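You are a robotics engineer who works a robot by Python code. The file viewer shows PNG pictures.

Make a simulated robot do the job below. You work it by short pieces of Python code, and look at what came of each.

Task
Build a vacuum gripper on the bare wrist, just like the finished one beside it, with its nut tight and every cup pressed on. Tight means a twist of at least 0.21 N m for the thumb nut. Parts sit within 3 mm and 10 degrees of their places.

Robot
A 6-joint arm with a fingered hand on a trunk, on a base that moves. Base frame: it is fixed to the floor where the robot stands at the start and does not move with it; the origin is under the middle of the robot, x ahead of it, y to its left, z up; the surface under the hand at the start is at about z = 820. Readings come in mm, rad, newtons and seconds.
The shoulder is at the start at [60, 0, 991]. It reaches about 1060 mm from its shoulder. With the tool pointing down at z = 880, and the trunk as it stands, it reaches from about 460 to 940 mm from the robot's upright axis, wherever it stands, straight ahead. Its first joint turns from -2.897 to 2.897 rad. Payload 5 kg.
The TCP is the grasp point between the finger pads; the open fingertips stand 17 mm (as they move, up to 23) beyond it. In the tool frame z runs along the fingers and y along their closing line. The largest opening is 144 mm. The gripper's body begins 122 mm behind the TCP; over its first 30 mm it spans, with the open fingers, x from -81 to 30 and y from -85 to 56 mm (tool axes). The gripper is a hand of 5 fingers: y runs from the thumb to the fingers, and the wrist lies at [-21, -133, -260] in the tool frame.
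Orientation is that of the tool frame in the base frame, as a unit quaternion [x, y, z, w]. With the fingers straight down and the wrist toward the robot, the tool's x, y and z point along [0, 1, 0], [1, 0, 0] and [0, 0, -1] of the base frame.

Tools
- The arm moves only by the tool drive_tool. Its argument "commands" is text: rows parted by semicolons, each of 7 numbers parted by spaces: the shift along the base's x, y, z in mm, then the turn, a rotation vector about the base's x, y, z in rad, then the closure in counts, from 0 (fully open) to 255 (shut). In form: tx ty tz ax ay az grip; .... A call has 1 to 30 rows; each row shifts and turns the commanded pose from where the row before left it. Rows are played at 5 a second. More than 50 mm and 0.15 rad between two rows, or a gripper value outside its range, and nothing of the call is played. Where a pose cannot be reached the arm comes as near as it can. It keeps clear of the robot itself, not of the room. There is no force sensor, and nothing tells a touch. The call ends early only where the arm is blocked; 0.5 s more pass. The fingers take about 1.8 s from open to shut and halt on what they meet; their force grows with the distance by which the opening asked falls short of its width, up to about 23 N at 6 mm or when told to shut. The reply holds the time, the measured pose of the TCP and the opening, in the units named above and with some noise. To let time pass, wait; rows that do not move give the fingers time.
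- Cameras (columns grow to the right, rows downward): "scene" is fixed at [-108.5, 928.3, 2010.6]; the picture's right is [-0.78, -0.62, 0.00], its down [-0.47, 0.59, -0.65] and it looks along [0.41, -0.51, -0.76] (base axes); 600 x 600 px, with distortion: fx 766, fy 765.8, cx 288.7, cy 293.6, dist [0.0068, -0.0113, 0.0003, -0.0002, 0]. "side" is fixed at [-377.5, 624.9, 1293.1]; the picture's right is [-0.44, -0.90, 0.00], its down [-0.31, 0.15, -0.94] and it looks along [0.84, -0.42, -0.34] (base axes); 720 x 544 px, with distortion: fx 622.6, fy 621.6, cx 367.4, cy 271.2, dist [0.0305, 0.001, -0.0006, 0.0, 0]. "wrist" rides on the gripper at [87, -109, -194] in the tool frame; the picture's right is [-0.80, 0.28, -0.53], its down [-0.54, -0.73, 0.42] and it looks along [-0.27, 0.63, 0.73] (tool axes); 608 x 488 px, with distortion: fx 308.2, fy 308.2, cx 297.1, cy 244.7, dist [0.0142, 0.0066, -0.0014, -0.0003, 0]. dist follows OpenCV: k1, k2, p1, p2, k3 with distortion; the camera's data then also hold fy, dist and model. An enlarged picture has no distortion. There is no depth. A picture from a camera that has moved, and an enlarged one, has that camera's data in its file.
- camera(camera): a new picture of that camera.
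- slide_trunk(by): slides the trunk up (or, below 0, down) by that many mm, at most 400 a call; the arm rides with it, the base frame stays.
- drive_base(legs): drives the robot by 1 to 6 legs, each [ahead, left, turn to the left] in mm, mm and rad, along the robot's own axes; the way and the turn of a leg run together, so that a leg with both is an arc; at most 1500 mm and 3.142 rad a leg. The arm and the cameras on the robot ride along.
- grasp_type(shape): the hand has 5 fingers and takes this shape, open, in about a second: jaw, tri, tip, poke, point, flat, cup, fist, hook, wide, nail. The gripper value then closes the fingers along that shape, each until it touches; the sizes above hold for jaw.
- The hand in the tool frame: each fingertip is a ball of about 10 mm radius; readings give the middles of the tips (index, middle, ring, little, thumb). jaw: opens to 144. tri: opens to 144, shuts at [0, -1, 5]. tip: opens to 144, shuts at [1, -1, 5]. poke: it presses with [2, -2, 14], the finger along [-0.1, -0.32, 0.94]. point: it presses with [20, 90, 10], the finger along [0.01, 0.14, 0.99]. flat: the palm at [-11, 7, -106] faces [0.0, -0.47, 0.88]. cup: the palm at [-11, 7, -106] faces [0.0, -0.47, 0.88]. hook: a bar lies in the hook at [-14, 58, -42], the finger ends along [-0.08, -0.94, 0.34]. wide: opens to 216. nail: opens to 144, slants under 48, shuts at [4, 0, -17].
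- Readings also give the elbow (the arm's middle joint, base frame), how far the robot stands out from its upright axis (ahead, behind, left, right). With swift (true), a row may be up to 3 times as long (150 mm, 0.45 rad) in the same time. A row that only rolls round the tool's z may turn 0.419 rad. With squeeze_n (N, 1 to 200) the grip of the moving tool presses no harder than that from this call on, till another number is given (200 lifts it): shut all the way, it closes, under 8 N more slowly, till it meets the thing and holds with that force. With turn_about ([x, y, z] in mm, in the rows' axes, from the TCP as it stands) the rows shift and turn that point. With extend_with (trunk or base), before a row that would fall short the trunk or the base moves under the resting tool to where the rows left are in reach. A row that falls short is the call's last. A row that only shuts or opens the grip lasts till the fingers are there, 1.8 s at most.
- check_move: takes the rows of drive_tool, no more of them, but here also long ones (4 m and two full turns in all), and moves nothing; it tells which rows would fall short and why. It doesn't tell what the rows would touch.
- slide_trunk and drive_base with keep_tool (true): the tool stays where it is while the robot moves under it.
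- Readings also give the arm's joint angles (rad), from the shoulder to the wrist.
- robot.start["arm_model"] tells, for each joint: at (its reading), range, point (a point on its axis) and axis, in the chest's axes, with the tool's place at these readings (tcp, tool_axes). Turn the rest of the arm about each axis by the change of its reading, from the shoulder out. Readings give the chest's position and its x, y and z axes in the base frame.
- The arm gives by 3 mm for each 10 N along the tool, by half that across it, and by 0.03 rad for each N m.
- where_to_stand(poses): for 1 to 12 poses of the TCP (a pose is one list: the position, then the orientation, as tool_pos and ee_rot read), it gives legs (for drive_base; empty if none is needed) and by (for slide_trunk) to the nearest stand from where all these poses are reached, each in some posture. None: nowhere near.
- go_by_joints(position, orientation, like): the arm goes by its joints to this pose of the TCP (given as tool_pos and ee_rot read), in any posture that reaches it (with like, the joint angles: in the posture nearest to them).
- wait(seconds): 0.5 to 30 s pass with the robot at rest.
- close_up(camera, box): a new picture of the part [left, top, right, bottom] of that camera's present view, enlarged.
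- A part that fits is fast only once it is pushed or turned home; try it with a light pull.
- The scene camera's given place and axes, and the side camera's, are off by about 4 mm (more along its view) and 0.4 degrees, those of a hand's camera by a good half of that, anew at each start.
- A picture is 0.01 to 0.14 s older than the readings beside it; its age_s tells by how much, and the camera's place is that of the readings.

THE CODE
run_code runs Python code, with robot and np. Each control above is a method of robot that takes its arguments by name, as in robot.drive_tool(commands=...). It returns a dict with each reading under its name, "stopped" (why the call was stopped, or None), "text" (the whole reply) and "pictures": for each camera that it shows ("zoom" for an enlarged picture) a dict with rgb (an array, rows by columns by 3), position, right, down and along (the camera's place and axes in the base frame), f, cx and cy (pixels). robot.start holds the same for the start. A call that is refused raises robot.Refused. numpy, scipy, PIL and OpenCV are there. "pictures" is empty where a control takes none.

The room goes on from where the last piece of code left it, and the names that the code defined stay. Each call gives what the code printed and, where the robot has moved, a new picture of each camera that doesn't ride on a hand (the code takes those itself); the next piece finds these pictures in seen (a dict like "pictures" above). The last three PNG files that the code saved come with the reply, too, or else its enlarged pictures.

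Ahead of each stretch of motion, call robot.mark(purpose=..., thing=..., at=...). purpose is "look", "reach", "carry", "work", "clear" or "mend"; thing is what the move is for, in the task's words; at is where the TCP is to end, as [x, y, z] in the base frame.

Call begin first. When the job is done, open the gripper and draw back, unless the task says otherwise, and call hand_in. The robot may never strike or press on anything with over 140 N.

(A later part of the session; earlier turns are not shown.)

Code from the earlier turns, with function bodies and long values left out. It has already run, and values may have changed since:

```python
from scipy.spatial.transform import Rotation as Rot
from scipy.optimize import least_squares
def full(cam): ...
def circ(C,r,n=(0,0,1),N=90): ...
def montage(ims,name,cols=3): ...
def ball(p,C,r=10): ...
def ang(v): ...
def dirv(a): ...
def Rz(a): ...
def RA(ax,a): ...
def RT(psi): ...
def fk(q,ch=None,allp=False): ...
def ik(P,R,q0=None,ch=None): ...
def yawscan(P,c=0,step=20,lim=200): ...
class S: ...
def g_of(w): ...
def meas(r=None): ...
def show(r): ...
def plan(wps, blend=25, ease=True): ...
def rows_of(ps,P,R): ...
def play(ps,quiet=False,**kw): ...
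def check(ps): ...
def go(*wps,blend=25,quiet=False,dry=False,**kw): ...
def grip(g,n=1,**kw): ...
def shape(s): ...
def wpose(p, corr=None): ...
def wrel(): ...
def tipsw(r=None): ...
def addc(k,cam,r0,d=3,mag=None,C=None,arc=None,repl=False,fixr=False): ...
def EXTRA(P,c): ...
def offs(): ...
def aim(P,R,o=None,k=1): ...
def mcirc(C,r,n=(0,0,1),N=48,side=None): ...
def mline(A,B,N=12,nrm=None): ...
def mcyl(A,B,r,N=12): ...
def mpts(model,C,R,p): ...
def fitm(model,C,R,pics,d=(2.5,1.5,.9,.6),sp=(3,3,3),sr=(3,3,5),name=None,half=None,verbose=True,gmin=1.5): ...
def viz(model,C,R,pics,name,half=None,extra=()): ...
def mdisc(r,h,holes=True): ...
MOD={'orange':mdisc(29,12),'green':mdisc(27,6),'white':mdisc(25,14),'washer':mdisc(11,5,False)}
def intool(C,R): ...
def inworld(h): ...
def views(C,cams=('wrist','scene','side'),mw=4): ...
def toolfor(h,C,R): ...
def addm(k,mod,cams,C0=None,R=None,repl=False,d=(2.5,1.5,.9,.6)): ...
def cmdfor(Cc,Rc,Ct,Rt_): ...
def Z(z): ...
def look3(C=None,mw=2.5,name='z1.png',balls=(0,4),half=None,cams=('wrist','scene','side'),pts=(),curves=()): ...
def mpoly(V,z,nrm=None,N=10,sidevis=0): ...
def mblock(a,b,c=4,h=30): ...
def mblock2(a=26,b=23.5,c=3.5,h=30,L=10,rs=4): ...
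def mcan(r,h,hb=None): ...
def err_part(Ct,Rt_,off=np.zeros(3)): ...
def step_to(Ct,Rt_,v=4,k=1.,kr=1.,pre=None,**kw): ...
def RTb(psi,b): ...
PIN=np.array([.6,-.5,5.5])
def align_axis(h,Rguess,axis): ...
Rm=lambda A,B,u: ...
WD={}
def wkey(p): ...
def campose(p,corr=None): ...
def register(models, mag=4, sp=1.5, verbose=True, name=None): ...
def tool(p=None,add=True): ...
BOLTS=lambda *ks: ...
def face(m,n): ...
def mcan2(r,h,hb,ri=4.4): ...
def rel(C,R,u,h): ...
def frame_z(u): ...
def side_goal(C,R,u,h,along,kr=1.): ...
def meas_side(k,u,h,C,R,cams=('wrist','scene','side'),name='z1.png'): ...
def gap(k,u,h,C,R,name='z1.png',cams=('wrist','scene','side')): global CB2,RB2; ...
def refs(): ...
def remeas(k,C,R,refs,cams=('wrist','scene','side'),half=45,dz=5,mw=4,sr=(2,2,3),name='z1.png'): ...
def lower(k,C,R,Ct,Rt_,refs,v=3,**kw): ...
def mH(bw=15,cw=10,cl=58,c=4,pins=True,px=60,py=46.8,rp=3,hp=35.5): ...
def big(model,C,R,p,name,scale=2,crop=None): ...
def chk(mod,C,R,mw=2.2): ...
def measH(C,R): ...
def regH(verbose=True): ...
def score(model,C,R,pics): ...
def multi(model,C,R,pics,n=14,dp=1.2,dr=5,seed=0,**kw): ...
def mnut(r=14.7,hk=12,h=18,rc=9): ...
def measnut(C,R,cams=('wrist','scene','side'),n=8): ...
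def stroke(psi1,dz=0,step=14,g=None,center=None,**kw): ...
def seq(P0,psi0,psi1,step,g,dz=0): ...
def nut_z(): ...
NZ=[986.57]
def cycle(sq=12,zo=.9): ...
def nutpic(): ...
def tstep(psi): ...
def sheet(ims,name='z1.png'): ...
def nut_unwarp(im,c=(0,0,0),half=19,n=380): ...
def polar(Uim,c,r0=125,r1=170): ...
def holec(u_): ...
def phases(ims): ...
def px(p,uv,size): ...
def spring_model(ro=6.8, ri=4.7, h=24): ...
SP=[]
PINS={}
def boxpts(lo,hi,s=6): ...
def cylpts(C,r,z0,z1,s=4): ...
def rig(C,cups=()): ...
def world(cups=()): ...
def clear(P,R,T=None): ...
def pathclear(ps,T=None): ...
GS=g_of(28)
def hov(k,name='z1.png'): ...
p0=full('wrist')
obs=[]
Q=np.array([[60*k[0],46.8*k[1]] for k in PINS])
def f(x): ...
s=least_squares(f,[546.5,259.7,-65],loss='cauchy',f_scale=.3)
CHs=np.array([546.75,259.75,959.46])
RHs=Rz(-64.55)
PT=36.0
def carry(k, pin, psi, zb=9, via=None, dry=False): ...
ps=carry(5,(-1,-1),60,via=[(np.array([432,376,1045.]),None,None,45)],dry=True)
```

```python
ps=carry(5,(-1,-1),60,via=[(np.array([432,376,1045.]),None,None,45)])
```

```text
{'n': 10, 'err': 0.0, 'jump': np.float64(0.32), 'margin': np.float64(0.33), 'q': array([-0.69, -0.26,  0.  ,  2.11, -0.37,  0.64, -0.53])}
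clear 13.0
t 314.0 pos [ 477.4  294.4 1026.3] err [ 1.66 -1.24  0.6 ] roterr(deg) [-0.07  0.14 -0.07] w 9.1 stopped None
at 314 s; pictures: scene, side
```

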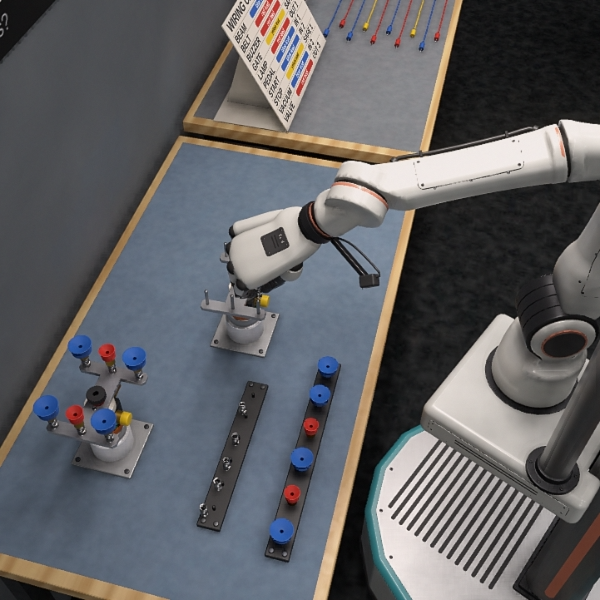

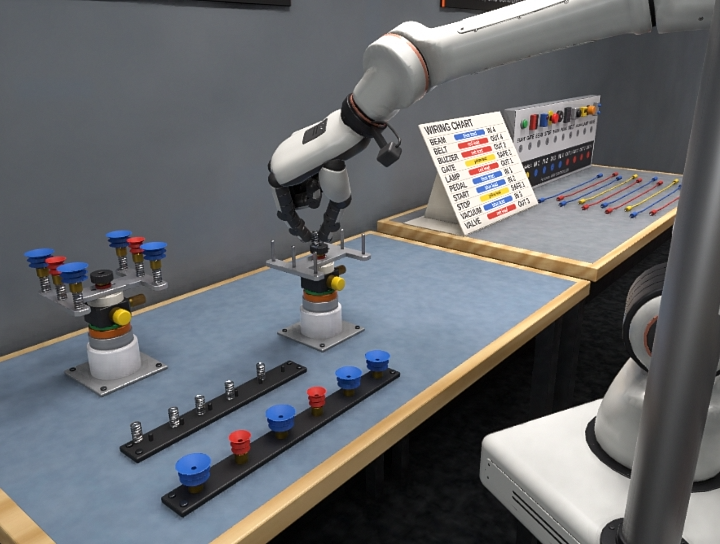

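```python
def mspr(pin,C,R=np.eye(3),cams=('wrist','scene','side'),n=10,dp=1.2,dr=3,name='z1.png'):
    if 'wrist' in cams: regH(False)
    pics=views(C+Z(8),cams,6)
    C,R=multi(MOD['spr'],C,R,pics,n=n,dp=dp,dr=dr,sr=(4,4,.01),sp=(3,3,3),d=(1.5,1,.7,.5))
    viz(MOD['spr'],C,R,pics,name,26,extra=[(MOD['pin'],PINS[pin],RHs)])
    print('bottom - pin top',C-PINS[pin]-Z(PT),'axis',R[:,2]*57.3,'hand err',meas()[0]-S.P);return C,R
pin=(-1,-1)
C,R=mspr(pin,PINS[pin]+Z(PT+9))
```

```text
802 [ 477.29  291.81 1004.51] [-0.02  5.65 57.02]
  796 [ 477.29  291.71 1004.18] [ 2.42  4.18 57.1 ]
  781 [ 477.58  291.22 1004.24] [-1.48 11.51 56.11]
bottom - pin top [-1.42 -2.    9.05] axis [-0.02  5.65 57.02] hand err [ 1.66 -1.24  0.6 ]
at 314 s; pictures: z1.png
```

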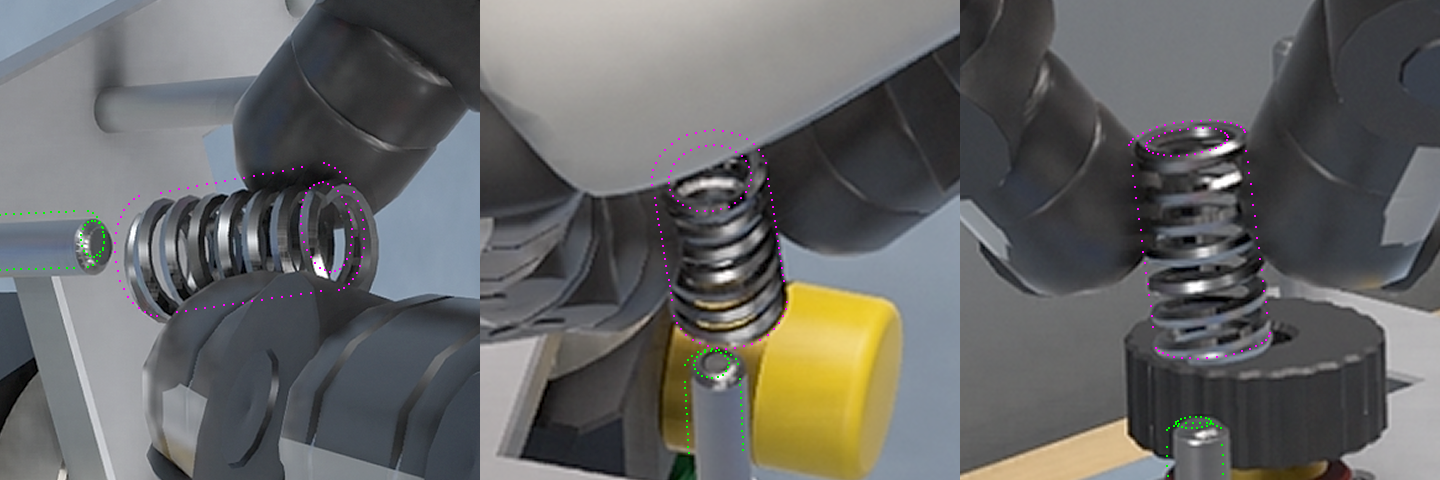

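```python
ims=[]
for k,Cp in PINS.items():
    pics=views(Cp+Z(30),('scene','side'))
    C2,_=fitm(MOD['pin'],Cp,RHs,pics,d=(1.2,.8,.5),sp=(1,1,.5),sr=(.01,.01,.01),verbose=False);print(k,C2-Cp)
    ims+=[i.resize((400,400)) for i in viz(MOD['pin'],Cp,RHs,pics,None,11)]
montage(ims,'z2.png',4)
```

```text
(1, -1) [0.02 0.01 0.01]
(1, 0) [-0.06  0.17 -0.11]
(1, 1) [0.19 0.31 0.18]
(-1, -1) [-0.51 -0.53  0.01]
(-1, 0) [-0.36 -0.34 -0.05]
(-1, 1) [-0.19 -0.12 -0.05]
at 314 s; pictures: z2.png
```

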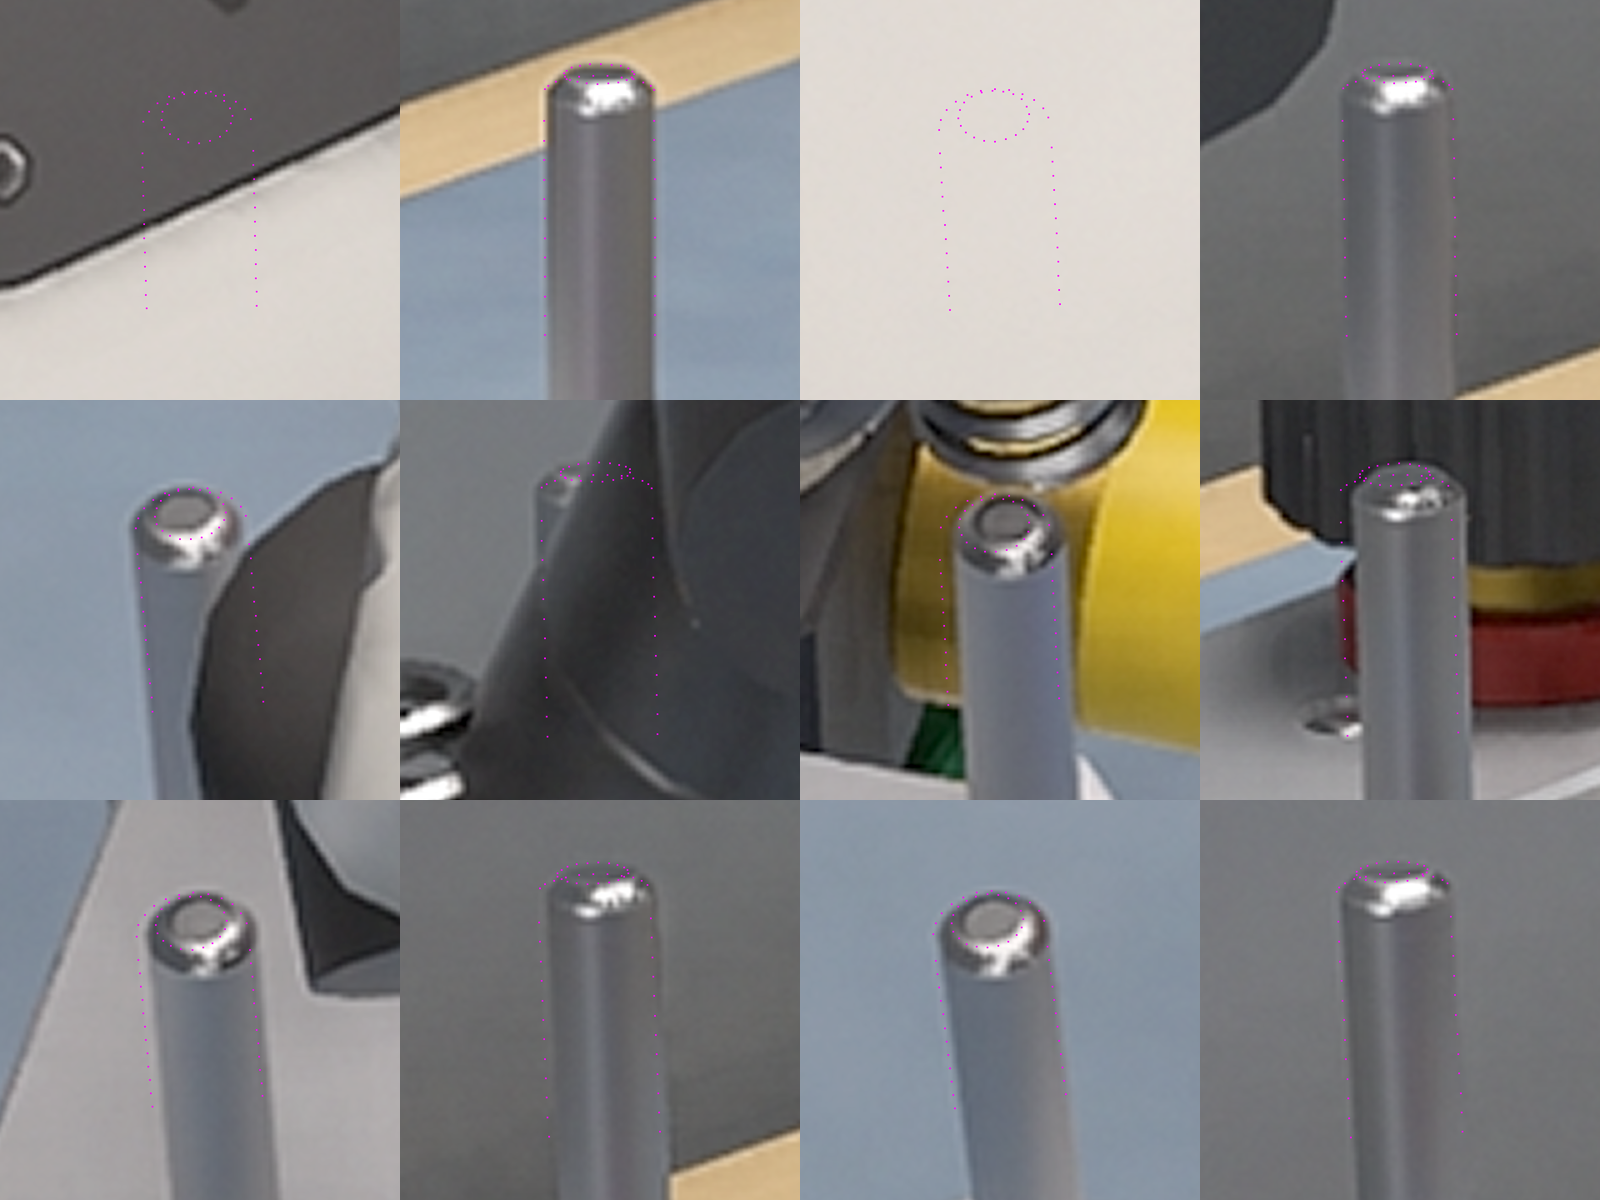

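```python
ob={(1,-1):(530.29,185.47),(1,0):(572.47,205.74),(1,1):(615.1,226.1),(-1,-1):(478.2,293.29),(-1,0):(520.61,313.59),(-1,1):(563.04,333.92)}
Q=np.array([[60*k[0],47*k[1]] for k in ob])
s=least_squares(lambda x:(Q@Rz(x[2])[:2,:2].T+x[:2]-np.array(list(ob.values()))).ravel(),[546.5,259.7,-65]);print(s.x,s.fun)
CHs=np.array([s.x[0],s.x[1],959.46]);RHs=Rz(s.x[2])
for k in PINS: PINS[k]=CHs+RHs@np.array([60*k[0],47*k[1],0])
def upright(R,f=1.):
    a=R[:,2];c=np.cross(a,[0,0,1.]);n=np.linalg.norm(c)
    return Rot.from_rotvec(c/(n+1e-12)*np.arcsin(n)*f).as_matrix()@R
def aim(C,R,T,f=1.): return cmdfor(C,R,T,upright(R,f))
P1,R1=aim(C,R,PINS[pin]+Z(PT+2.5),.85);print(P1-S.P)
go((P1,R1,None,5))
```

```text
[546.62 259.69 -64.3 ] [ 0.   -0.23  0.17 -0.12 -0.11 -0.1   0.05  0.08 -0.01  0.16 -0.09  0.21]
[ 0.96 -0.24 -6.3 ]
t 314.7 pos [ 477.4  294.7 1021.1] err [ 0.69 -0.71  1.7 ] roterr(deg) [-0.2  -0.06 -0.03] w 9.1 stopped None
at 315 s; pictures: scene, side
```

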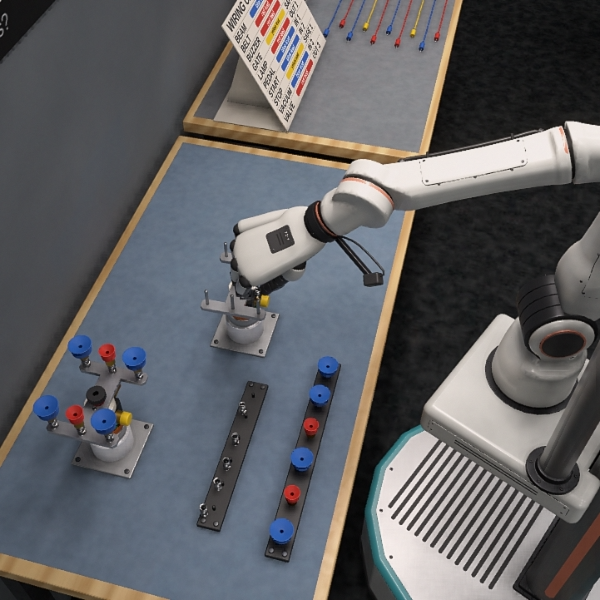

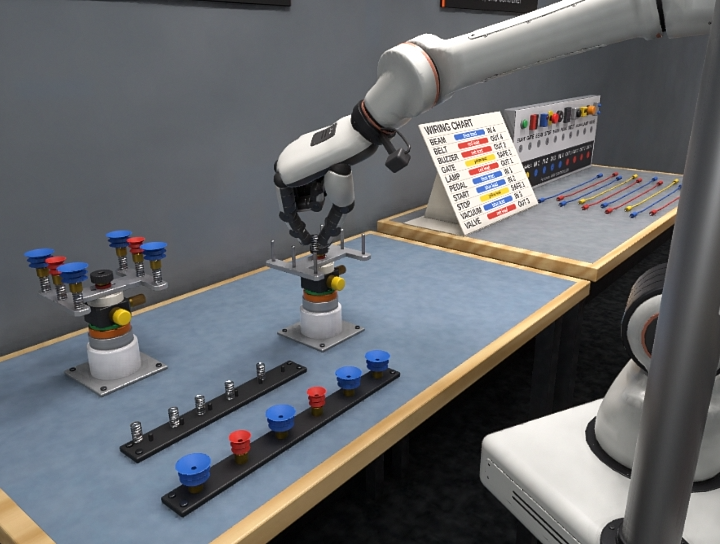

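```python
C,R=mspr(pin,PINS[pin]+Z(PT+2.5),dr=2)
```

```text
869 [481.18 292.63 997.9 ] [-1.95 -1.34 57.25]
  864 [478.67 293.27 997.84] [-2.05 -0.12 57.26]
  864 [478.84 293.2  997.61] [ 0.02 -0.47 57.3 ]
bottom - pin top [ 2.93 -0.74  2.44] axis [-1.95 -1.34 57.25] hand err [ 0.69 -0.71  1.7 ]
at 315 s; pictures: z1.png
```

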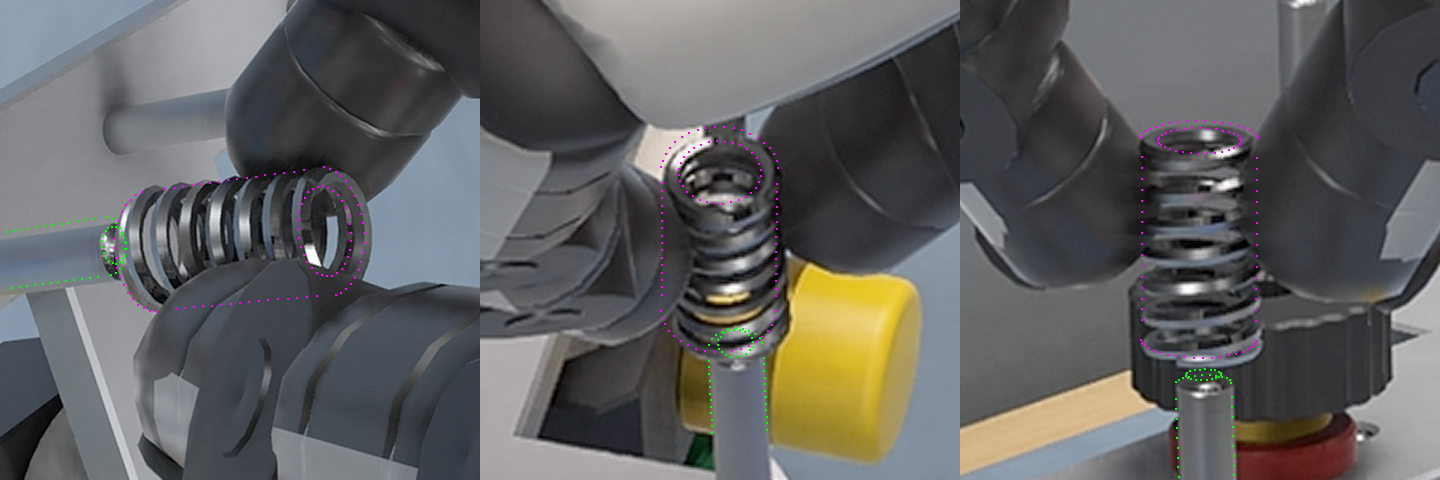

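```python
go((S.P+np.array([-.4,-.2,-12]),None,None,5))
def lookpin(pin,z=28,name='z1.png',half=30):
    look3(PINS[pin]+Z(z),5,name,balls=(),half=half)
lookpin(pin,36)
```

```text
t 315.8 pos [ 477.8  295.1 1006.6] err [ 1.49 -0.11 -0.8 ] roterr(deg) [-0.34 -0.14 -0.05] w 9.3 stopped None
at 316 s; pictures: scene, side, z1.png
```

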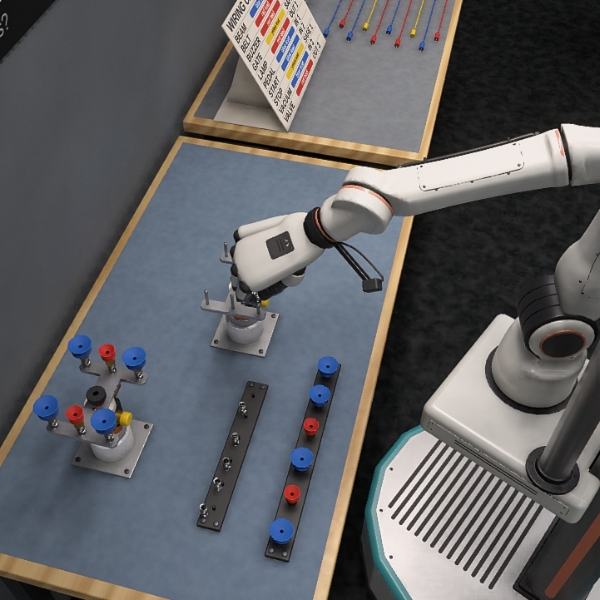

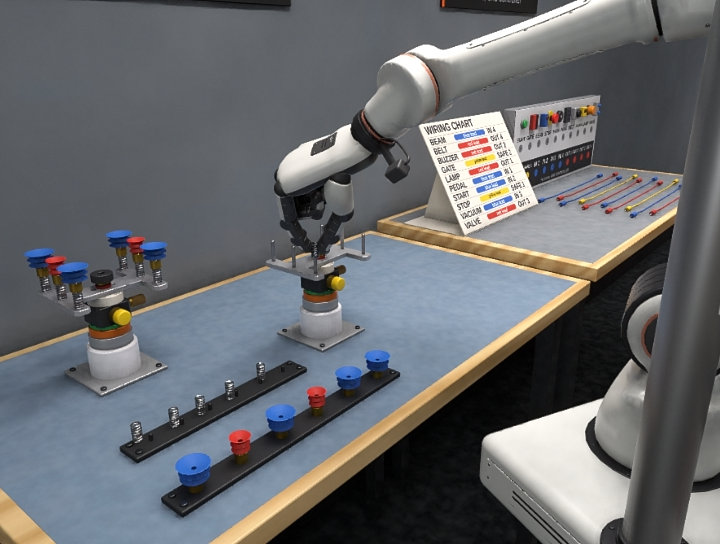

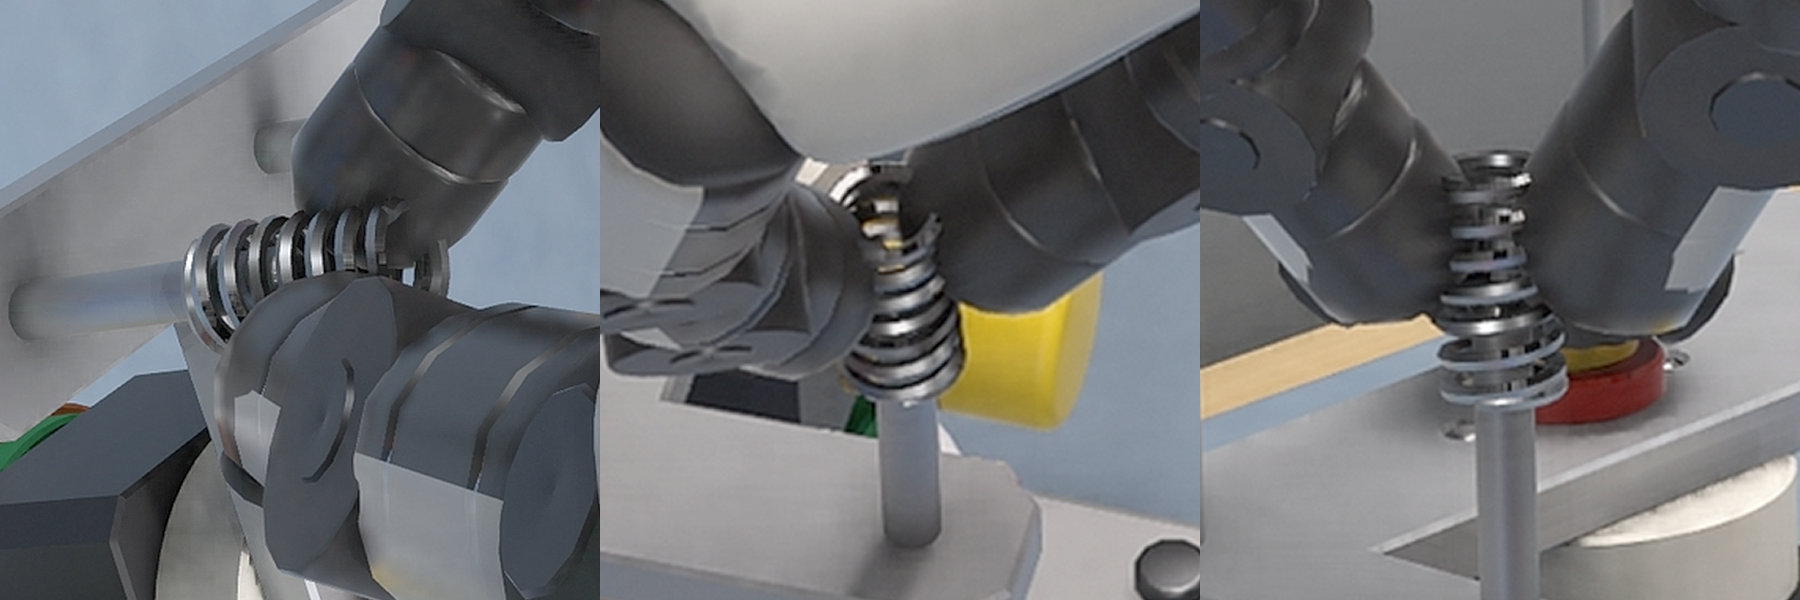

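```python
print(S.last['text']);r=robot.camera(camera='wrist');print({k:v for k,v in r.items() if k!='pictures'})
lookpin(pin,36)
```

```text
t: 315.8
tool_pos: [477.8, 295.1, 1006.6]
ee_rot: [0.261, 0.944, -0.019, 0.2]
grip_width: 9.3
shape: tip
fingertips: [[1.6, 10.9, 5.7], [-12.1, -3.6, -80.9], [-35.9, -7.6, -91.7], [-50.8, -8.7, -98.1], [-0.6, -13.2, 2.4]]
joint angles: [-0.644, -0.279, 0.0, 2.182, -0.197, 0.504, -0.602]
elbow: [9.6, -36.3, 1340.5]
joints allow a turn about the tool's z of: [0.0, 0.0]
trunk travel left (down, up): [-400.0, 190.0]
robot x, y, heading: [2.2, -0.1, 0.002]
stands out: [528.0, 319.0, 373.0, 319.0]
chest position: [1.0, 0.9, 990.6]
chest axes: [[1.0, 0.0, -0.0003], [0.0, 1.0, -0.0009], [0.0003, 0.0009, 1.0]]
{'stopped': None, 'text': 'taken', 'taken': ''}
at 316 s; pictures: z1.png
```

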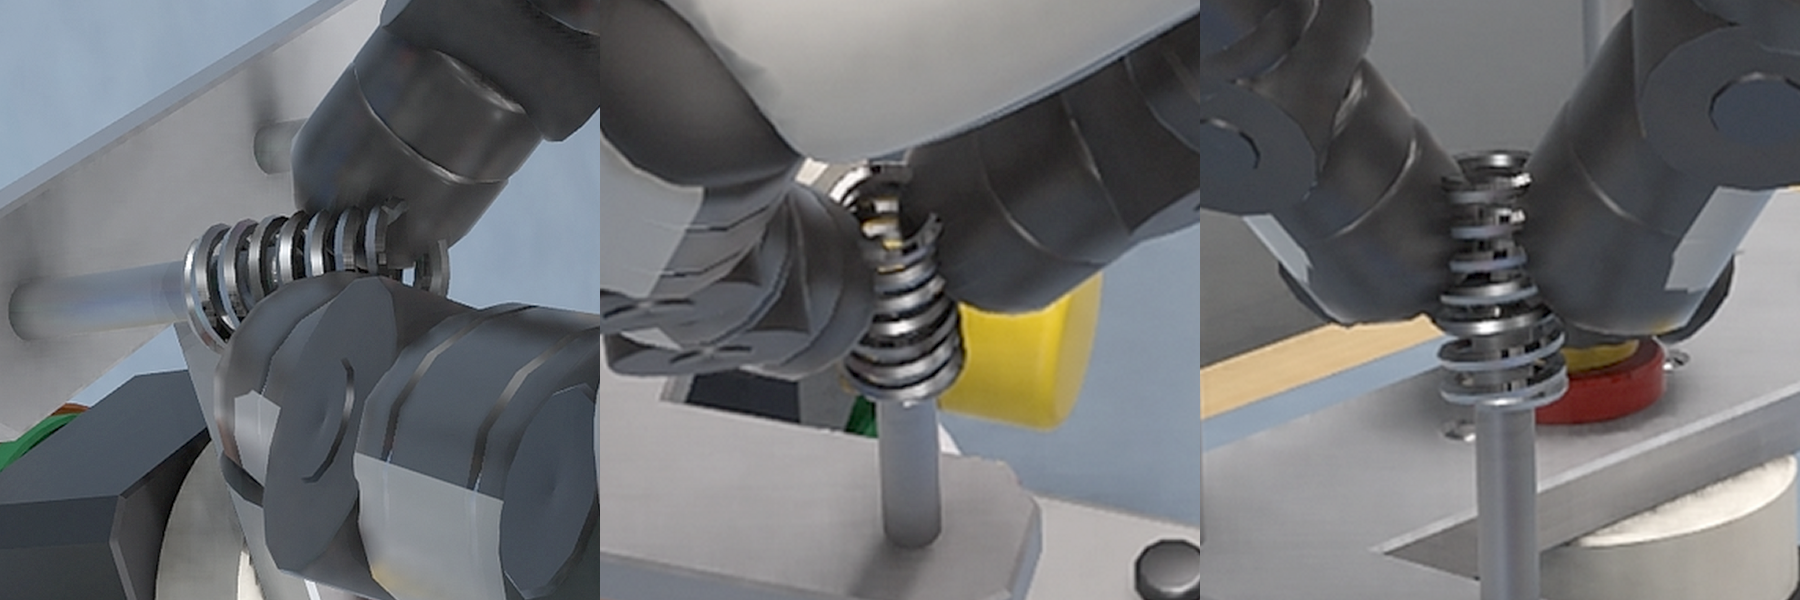

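```python
pics=views(PINS[pin]+Z(36),('scene','side'))
C,R=fitm(MOD['spr'],PINS[pin]+Z(24.5),np.eye(3),pics,d=(1.5,1,.6),sp=(.5,.5,2),sr=(1,1,.01))
go((S.P+Z(PINS[pin][2]+.8-C[2]),None,None,8),squeeze_n=2)
print(S.last['fingertips'][0],S.last['fingertips'][4]);lookpin(pin,18)
```

```text
fit [478.36 293.3  983.46] yaw -0.00 axis [ 0.32  0.32 57.3 ] moved [ 0.11 -0.07 -0.5  -0.32  0.32 -0.  ] [(91, 0.33), (90, 0.25)]
t 317.1 pos [476.7 295.7 992.7] err [0.39 0.49 8.51] roterr(deg) [-0.05 -0.45 -0.08] w 0.1 stopped None
[2.8, 10.1, 7.0] [-1.5, -13.3, 4.8]
at 318 s; pictures: scene, side, z1.png
```

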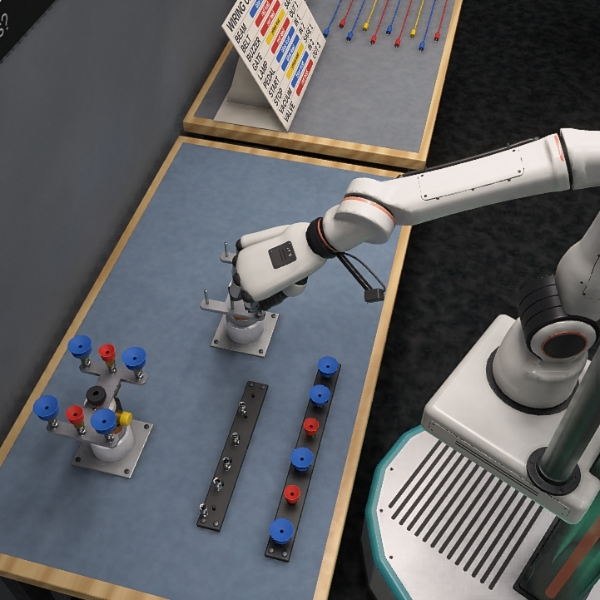

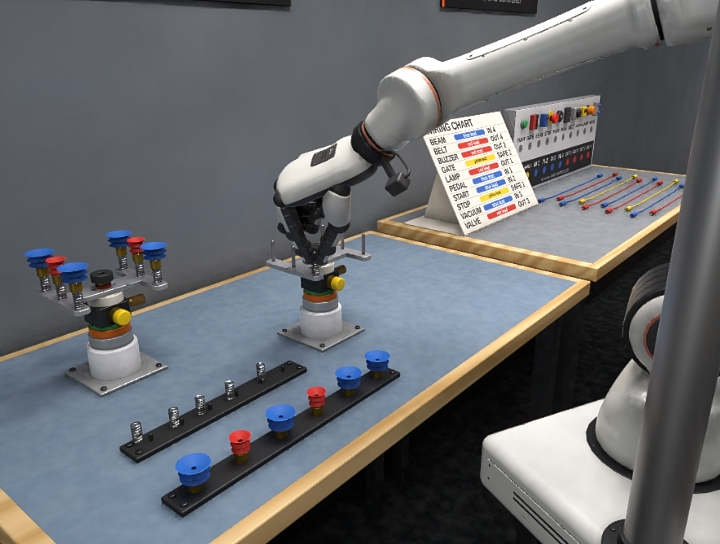

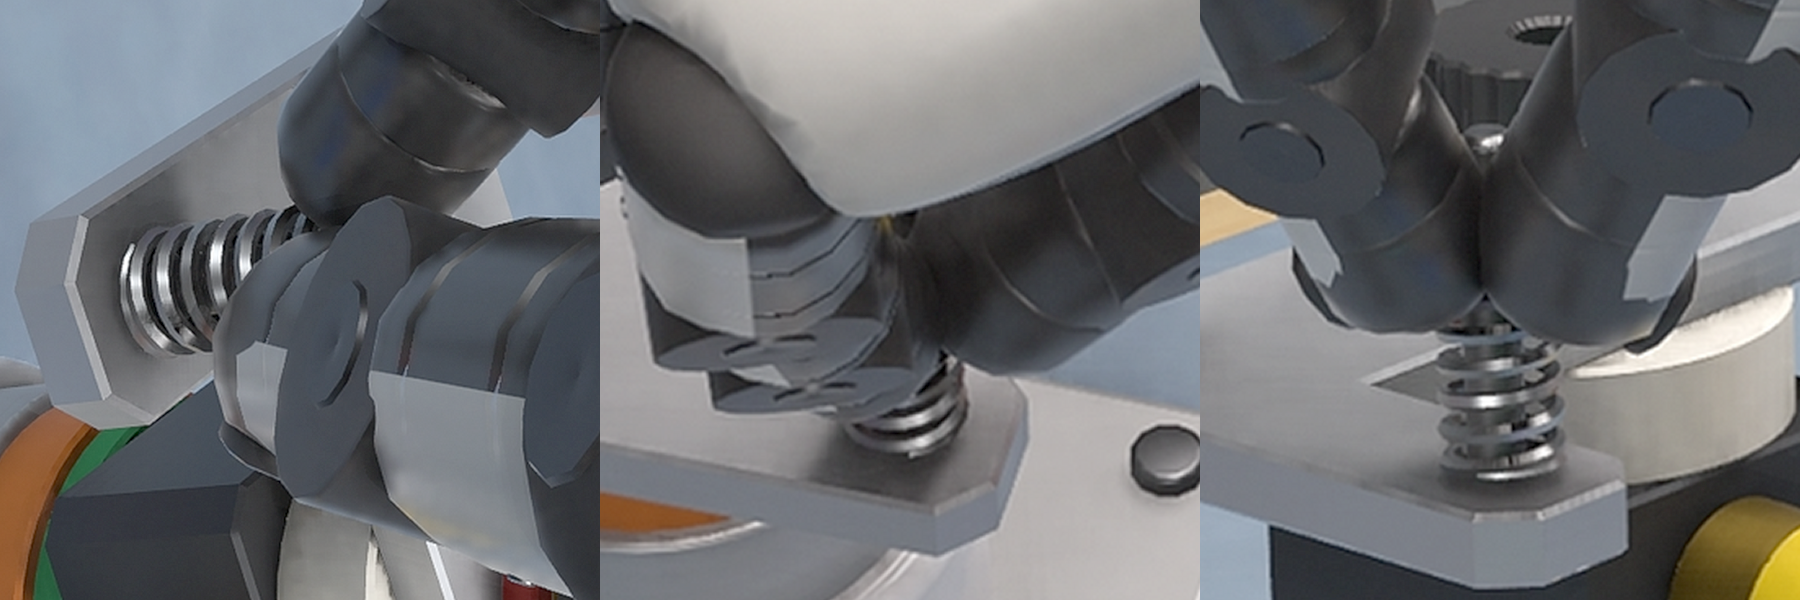

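```python
print(S.last['text'])
robot.mark(purpose='clear',thing='spring',at=[float(v) for v in S.P+Z(45)])
go((S.P+Z(12),None,GS,8),(S.P+Z(45),None,GS,16),squeeze_n=5)
```

```text
t: 317.1
tool_pos: [476.7, 295.7, 992.7]
ee_rot: [0.262, 0.944, -0.016, 0.202]
grip_width: 0.1
shape: tip
fingertips: [[2.8, 10.1, 7.0], [-12.8, -6.1, -66.0], [-35.3, -10.3, -79.2], [-51.9, -12.0, -88.0], [-1.5, -13.3, 4.8]]
joint angles: [-0.649, -0.272, 0.0, 2.213, -0.202, 0.449, -0.564]
elbow: [14.6, -34.8, 1342.2]
joints allow a turn about the tool's z of: [0.0, 0.0]
trunk travel left (down, up): [-400.0, 190.0]
robot x, y, heading: [2.2, -0.1, 0.002]
stands out: [533.0, 319.0, 374.0, 319.0]
chest position: [-1.4, 0.3, 990.9]
chest axes: [[1.0, 0.0001, 0.0006], [-0.0001, 1.0, -0.0006], [-0.0006, 0.0006, 1.0]]
t 320.8 pos [ 476.8  296.  1030.8] err [0.49 0.79 1.61] roterr(deg) [-0.31 -0.03 -0.05] w 23.1 stopped None
at 321 s; pictures: scene, side
```

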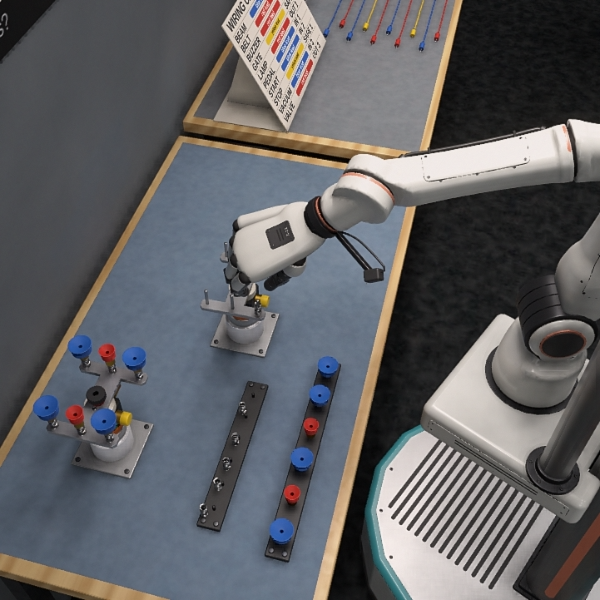

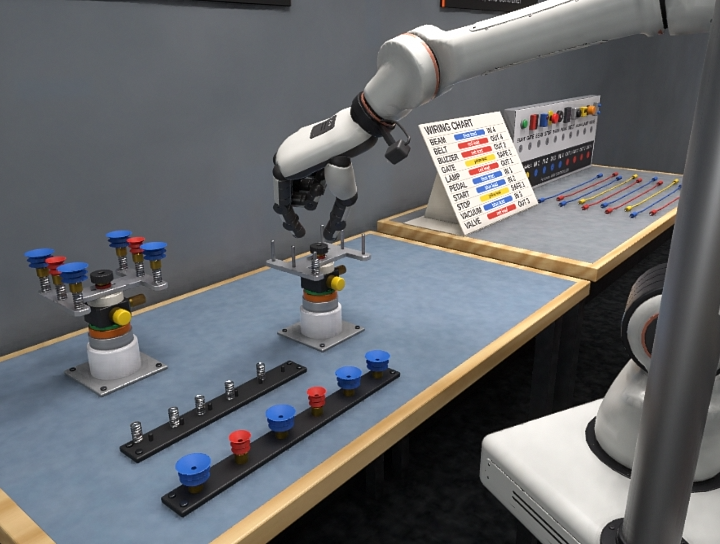

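```python
print(S.last['text'])
pics=views(PINS[pin]+Z(15),('wrist','scene','side'),5)
C,R=fitm(MOD['spr'],PINS[pin]+Z(.2),np.eye(3),pics[1:],d=(1.5,1,.6),sp=(1,1,1),sr=(1,1,.01));print(C-PINS[pin])
viz(MOD['spr'],C,R,pics,'z1.png',30,extra=[(MOD['pin'],PINS[pin],RHs)])
ims=[]
for k,Cp in PINS.items():
    pics=views(Cp+Z(30),('scene','side'))
    ims+=[i.resize((300,300)) for i in viz(MOD['pin'],Cp,RHs,pics,None,11)]
montage(ims,'z2.png',4)
```

```text
t: 320.8
tool_pos: [476.8, 296.0, 1030.8]
ee_rot: [0.261, 0.944, -0.019, 0.199]
grip_width: 23.1
shape: tip
fingertips: [[-0.1, 22.7, 5.5], [-12.0, -5.2, -67.0], [-35.3, -10.3, -79.2], [-50.8, -12.3, -87.6], [-0.4, -25.0, 5.0]]
joint angles: [-0.646, -0.295, 0.0, 2.136, -0.211, 0.574, -0.623]
elbow: [9.8, -37.5, 1340.7]
joints allow a turn about the tool's z of: [0.0, -1.92]
trunk travel left (down, up): [-400.0, 190.0]
robot x, y, heading: [2.2, -0.1, 0.002]
stands out: [534.0, 319.0, 372.0, 319.0]
chest position: [0.4, 0.8, 990.2]
chest axes: [[1.0, 0.0, -0.0002], [0.0, 1.0, -0.0009], [0.0002, 0.0009, 1.0]]
fit [479.05 293.25 959.94] yaw 0.00 axis [-0.36  0.21 57.3 ] moved [ 0.81 -0.11  0.28 -0.21 -0.36  0.  ] [(98, 0.24), (101, 0.12)]
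[ 0.81 -0.11  0.48]
at 321 s; pictures: z1.png, z2.png
```

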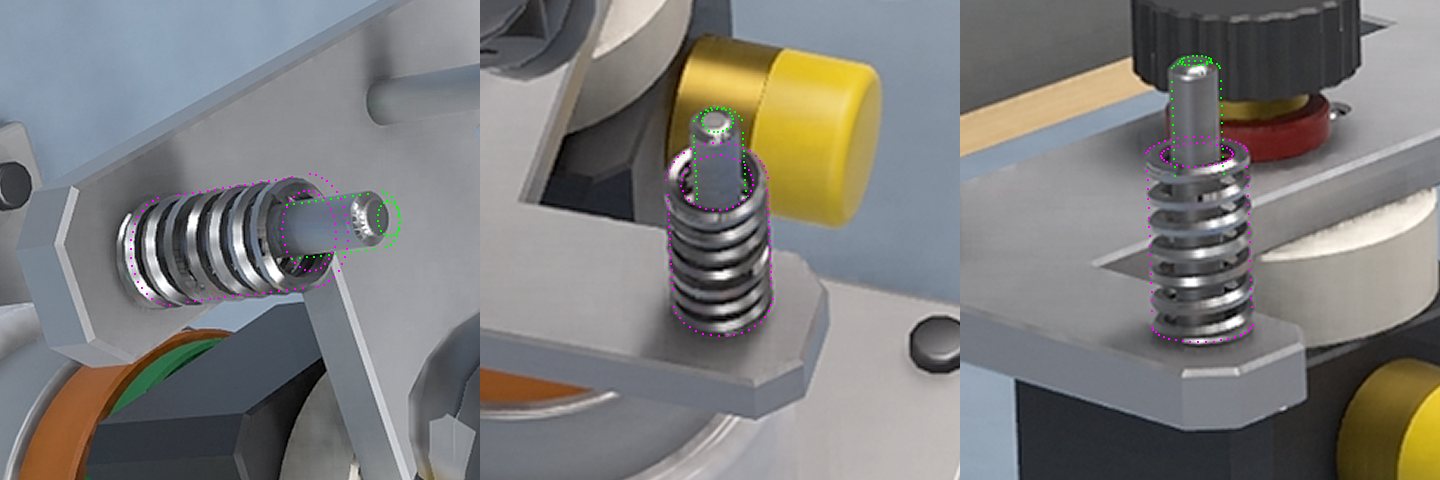

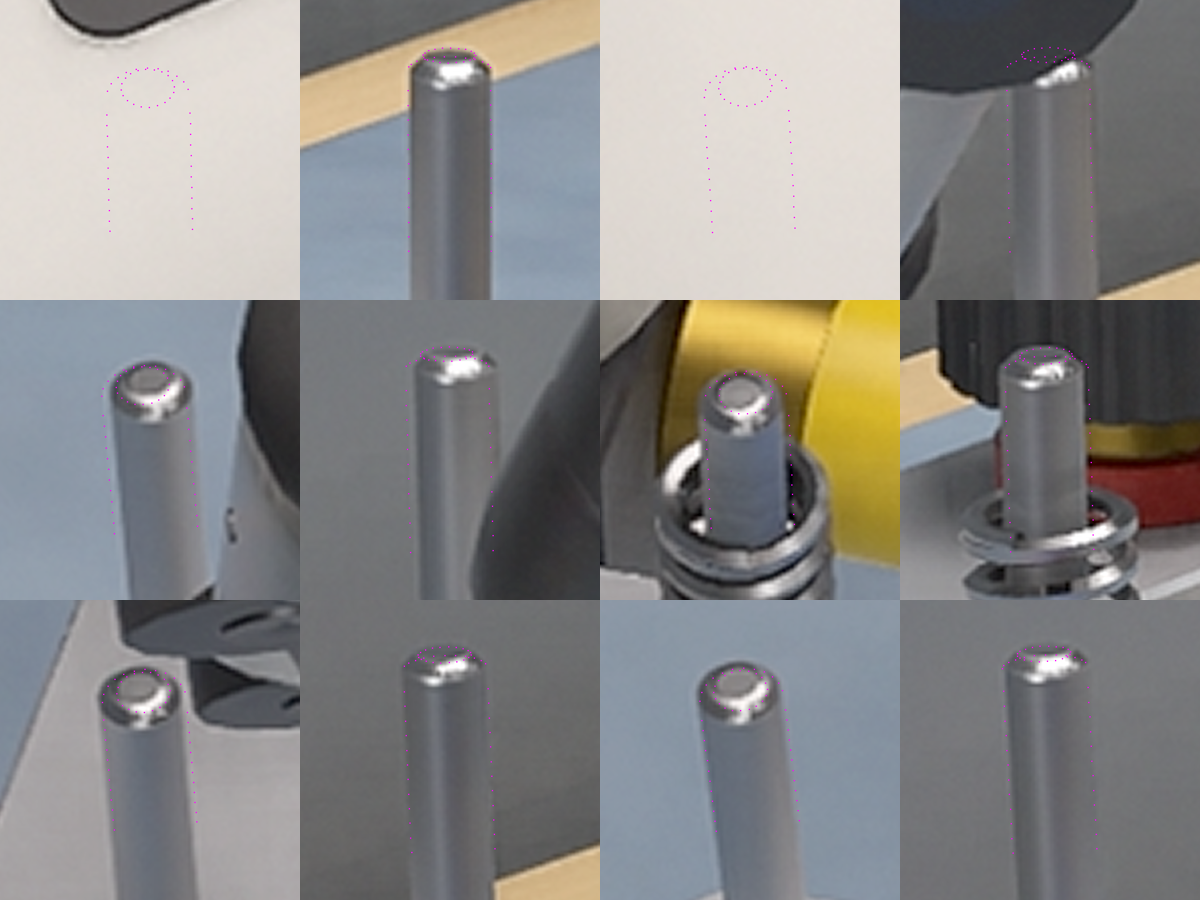

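```python
OFF=np.array([1.0,0.,1.5])   # usual offset of the real hand from the commanded one at the rack
def reach_spr(k,psi,b,via=(),dz=12,dry=False):
    R=RTb(psi,b);G=SP[k]+Z(17)-R@PIN-OFF
    wps=list(via)+[(G+Z(60),R,GS,45),(G+Z(dz),None,GS,22)]
    ps=go(*wps,dry=True,blend=45);print('clear',pathclear(ps))
    if not dry:
        robot.mark(purpose='reach',thing='spring',at=[float(v) for v in G]);go(*wps,blend=45)
    return G,ps
G,ps=reach_spr(4,52,-15,via=[(np.array([430,395,1035.]),RTb(54,-18),GS,45)],dry=True)
for p,r,g in ps: print(p,round(clear(p,r)))
G,ps=reach_spr(4,52,-15,via=[(np.array([430,395,1035.]),RTb(54,-18),GS,45)])
```

```text
{'n': 9, 'err': 0.0, 'jump': np.float64(0.2), 'margin': np.float64(0.4), 'q': array([-0.93,  0.07,  0.  ,  2.17, -0.85,  0.38,  0.48])}
clear 32.8
[ 467.93  313.26 1030.24] 76
[ 451.17  349.37 1032.34] 89
[ 435.03  384.05 1024.79] 93
[427.82 399.19 989.94] 64
[425.9  402.88 950.3 ] 38
[424.21 406.14 910.61] 34
[423.92 406.7  890.36] 33
[423.91 406.71 870.87] 37
[423.91 406.71 861.13] 39
{'n': 9, 'err': 0.0, 'jump': np.float64(0.2), 'margin': np.float64(0.4), 'q': array([-0.93,  0.07,  0.  ,  2.17, -0.85,  0.38,  0.48])}
clear 32.8
t 323.6 pos [423.3 406.6 860.3] err [-0.61 -0.11 -0.83] roterr(deg) [-0.25  0.13 -0.08] w 23.1 stopped None
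at 324 s; pictures: scene, side
```

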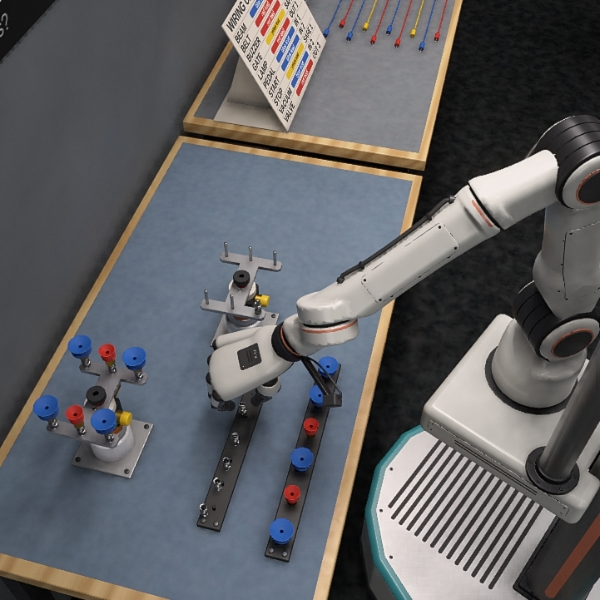

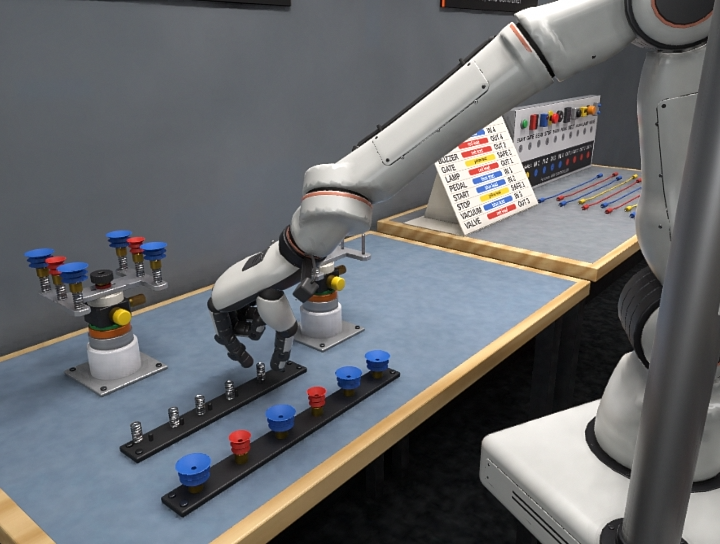

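```python
def tipfit(p,C0,arc_dir,r=11.3):
    # circle of a fingertip in picture p: only the end of the finger (within 75 deg of arc_dir)
    v=C0-campose(p)[1];v/=np.linalg.norm(v);a=arc_dir-v*(arc_dir@v);a/=np.linalg.norm(a);b=np.cross(v,a)
    t=np.radians(np.linspace(-85,85,35));e=np.outer(np.cos(t),a)+np.outer(np.sin(t),b)
    return [dict(P=r*e,T=np.cross(v,e),N=None,side=None)]
o=hov(4);print(tipsw()[[0,4]]-SP[4])
```

```text
wrist offs [-1.79 -2.21 -0.55] seen shift [-0.13 -0.28 -0.42] -> true offset [-1.67 -1.92 -0.13] reading [-0.61 -0.11 -0.83] [-0.1, 22.7, 5.5] [-0.4, -25.0, 5.0]
[[ 12.13  15.93  27.45]
 [-17.07 -21.78  28.23]]
at 324 s; pictures: z1.png
```

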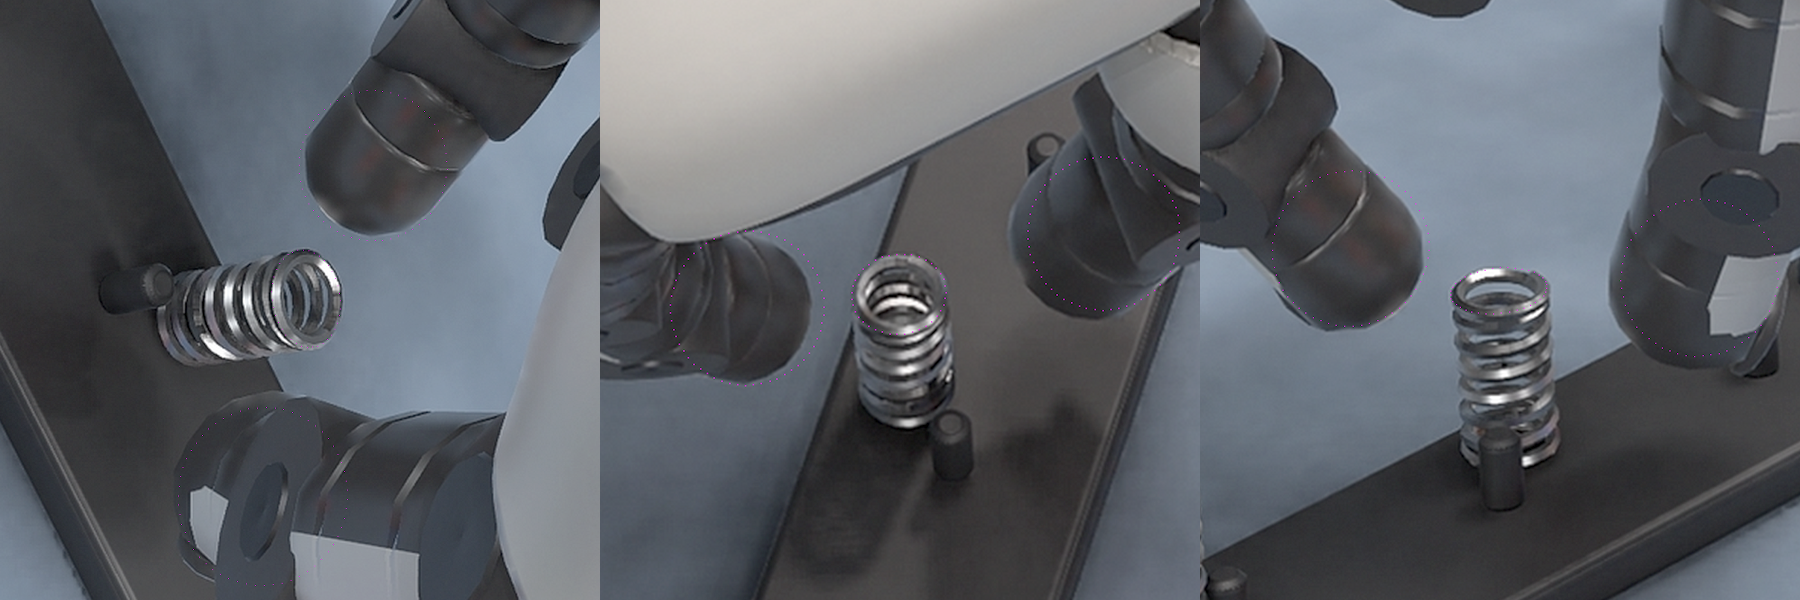

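```python
def pmid(): return tipsw()[[0,4]].mean(0)+1.4*S.R[:,1]
d=SP[4]+Z(17.3)-pmid();print(d)
go((S.P+d,None,None,7))
```

```text
[  1.61   1.82 -10.54]
t 324.3 pos [425.  407.9 850.2] err [-0.52 -0.63 -0.39] roterr(deg) [-0.13  0.09 -0.17] w 23.1 stopped None
at 324 s; pictures: scene, side
```

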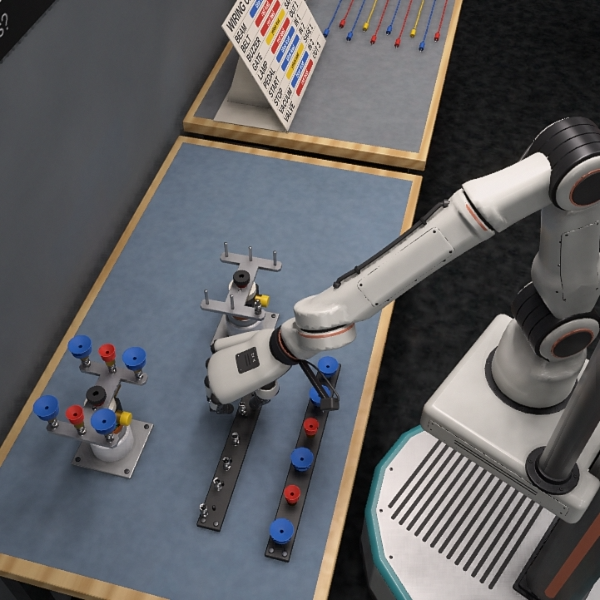

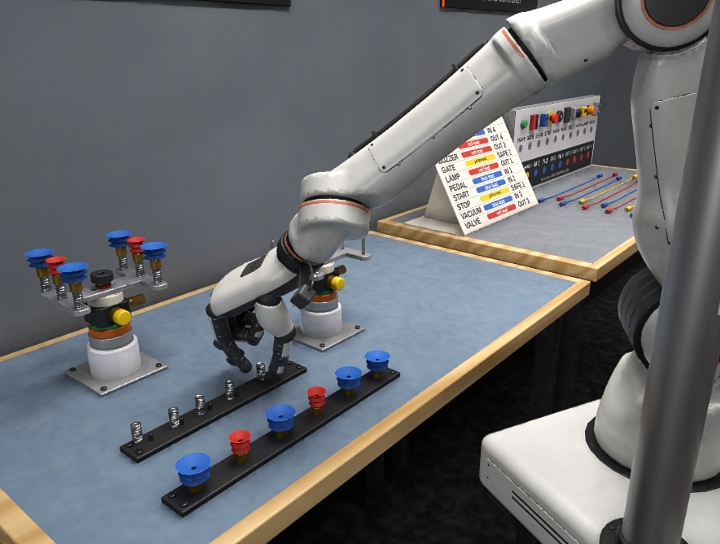

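```python
o=hov(4);d=pmid()-SP[4];print(d,d@dirv(52),d@dirv(142))
```

```text
wrist offs [-2.11 -1.78  0.77] seen shift [-0.75  0.03  0.13] -> true offset [-1.36 -1.81  0.64] reading [-0.52 -0.63 -0.39] [-0.1, 22.7, 5.5] [-0.4, -25.0, 5.0]
[ 0.29  0.12 18.07] 0.2727056824193768 -0.15817935784750303
at 324 s; pictures: z1.png
```

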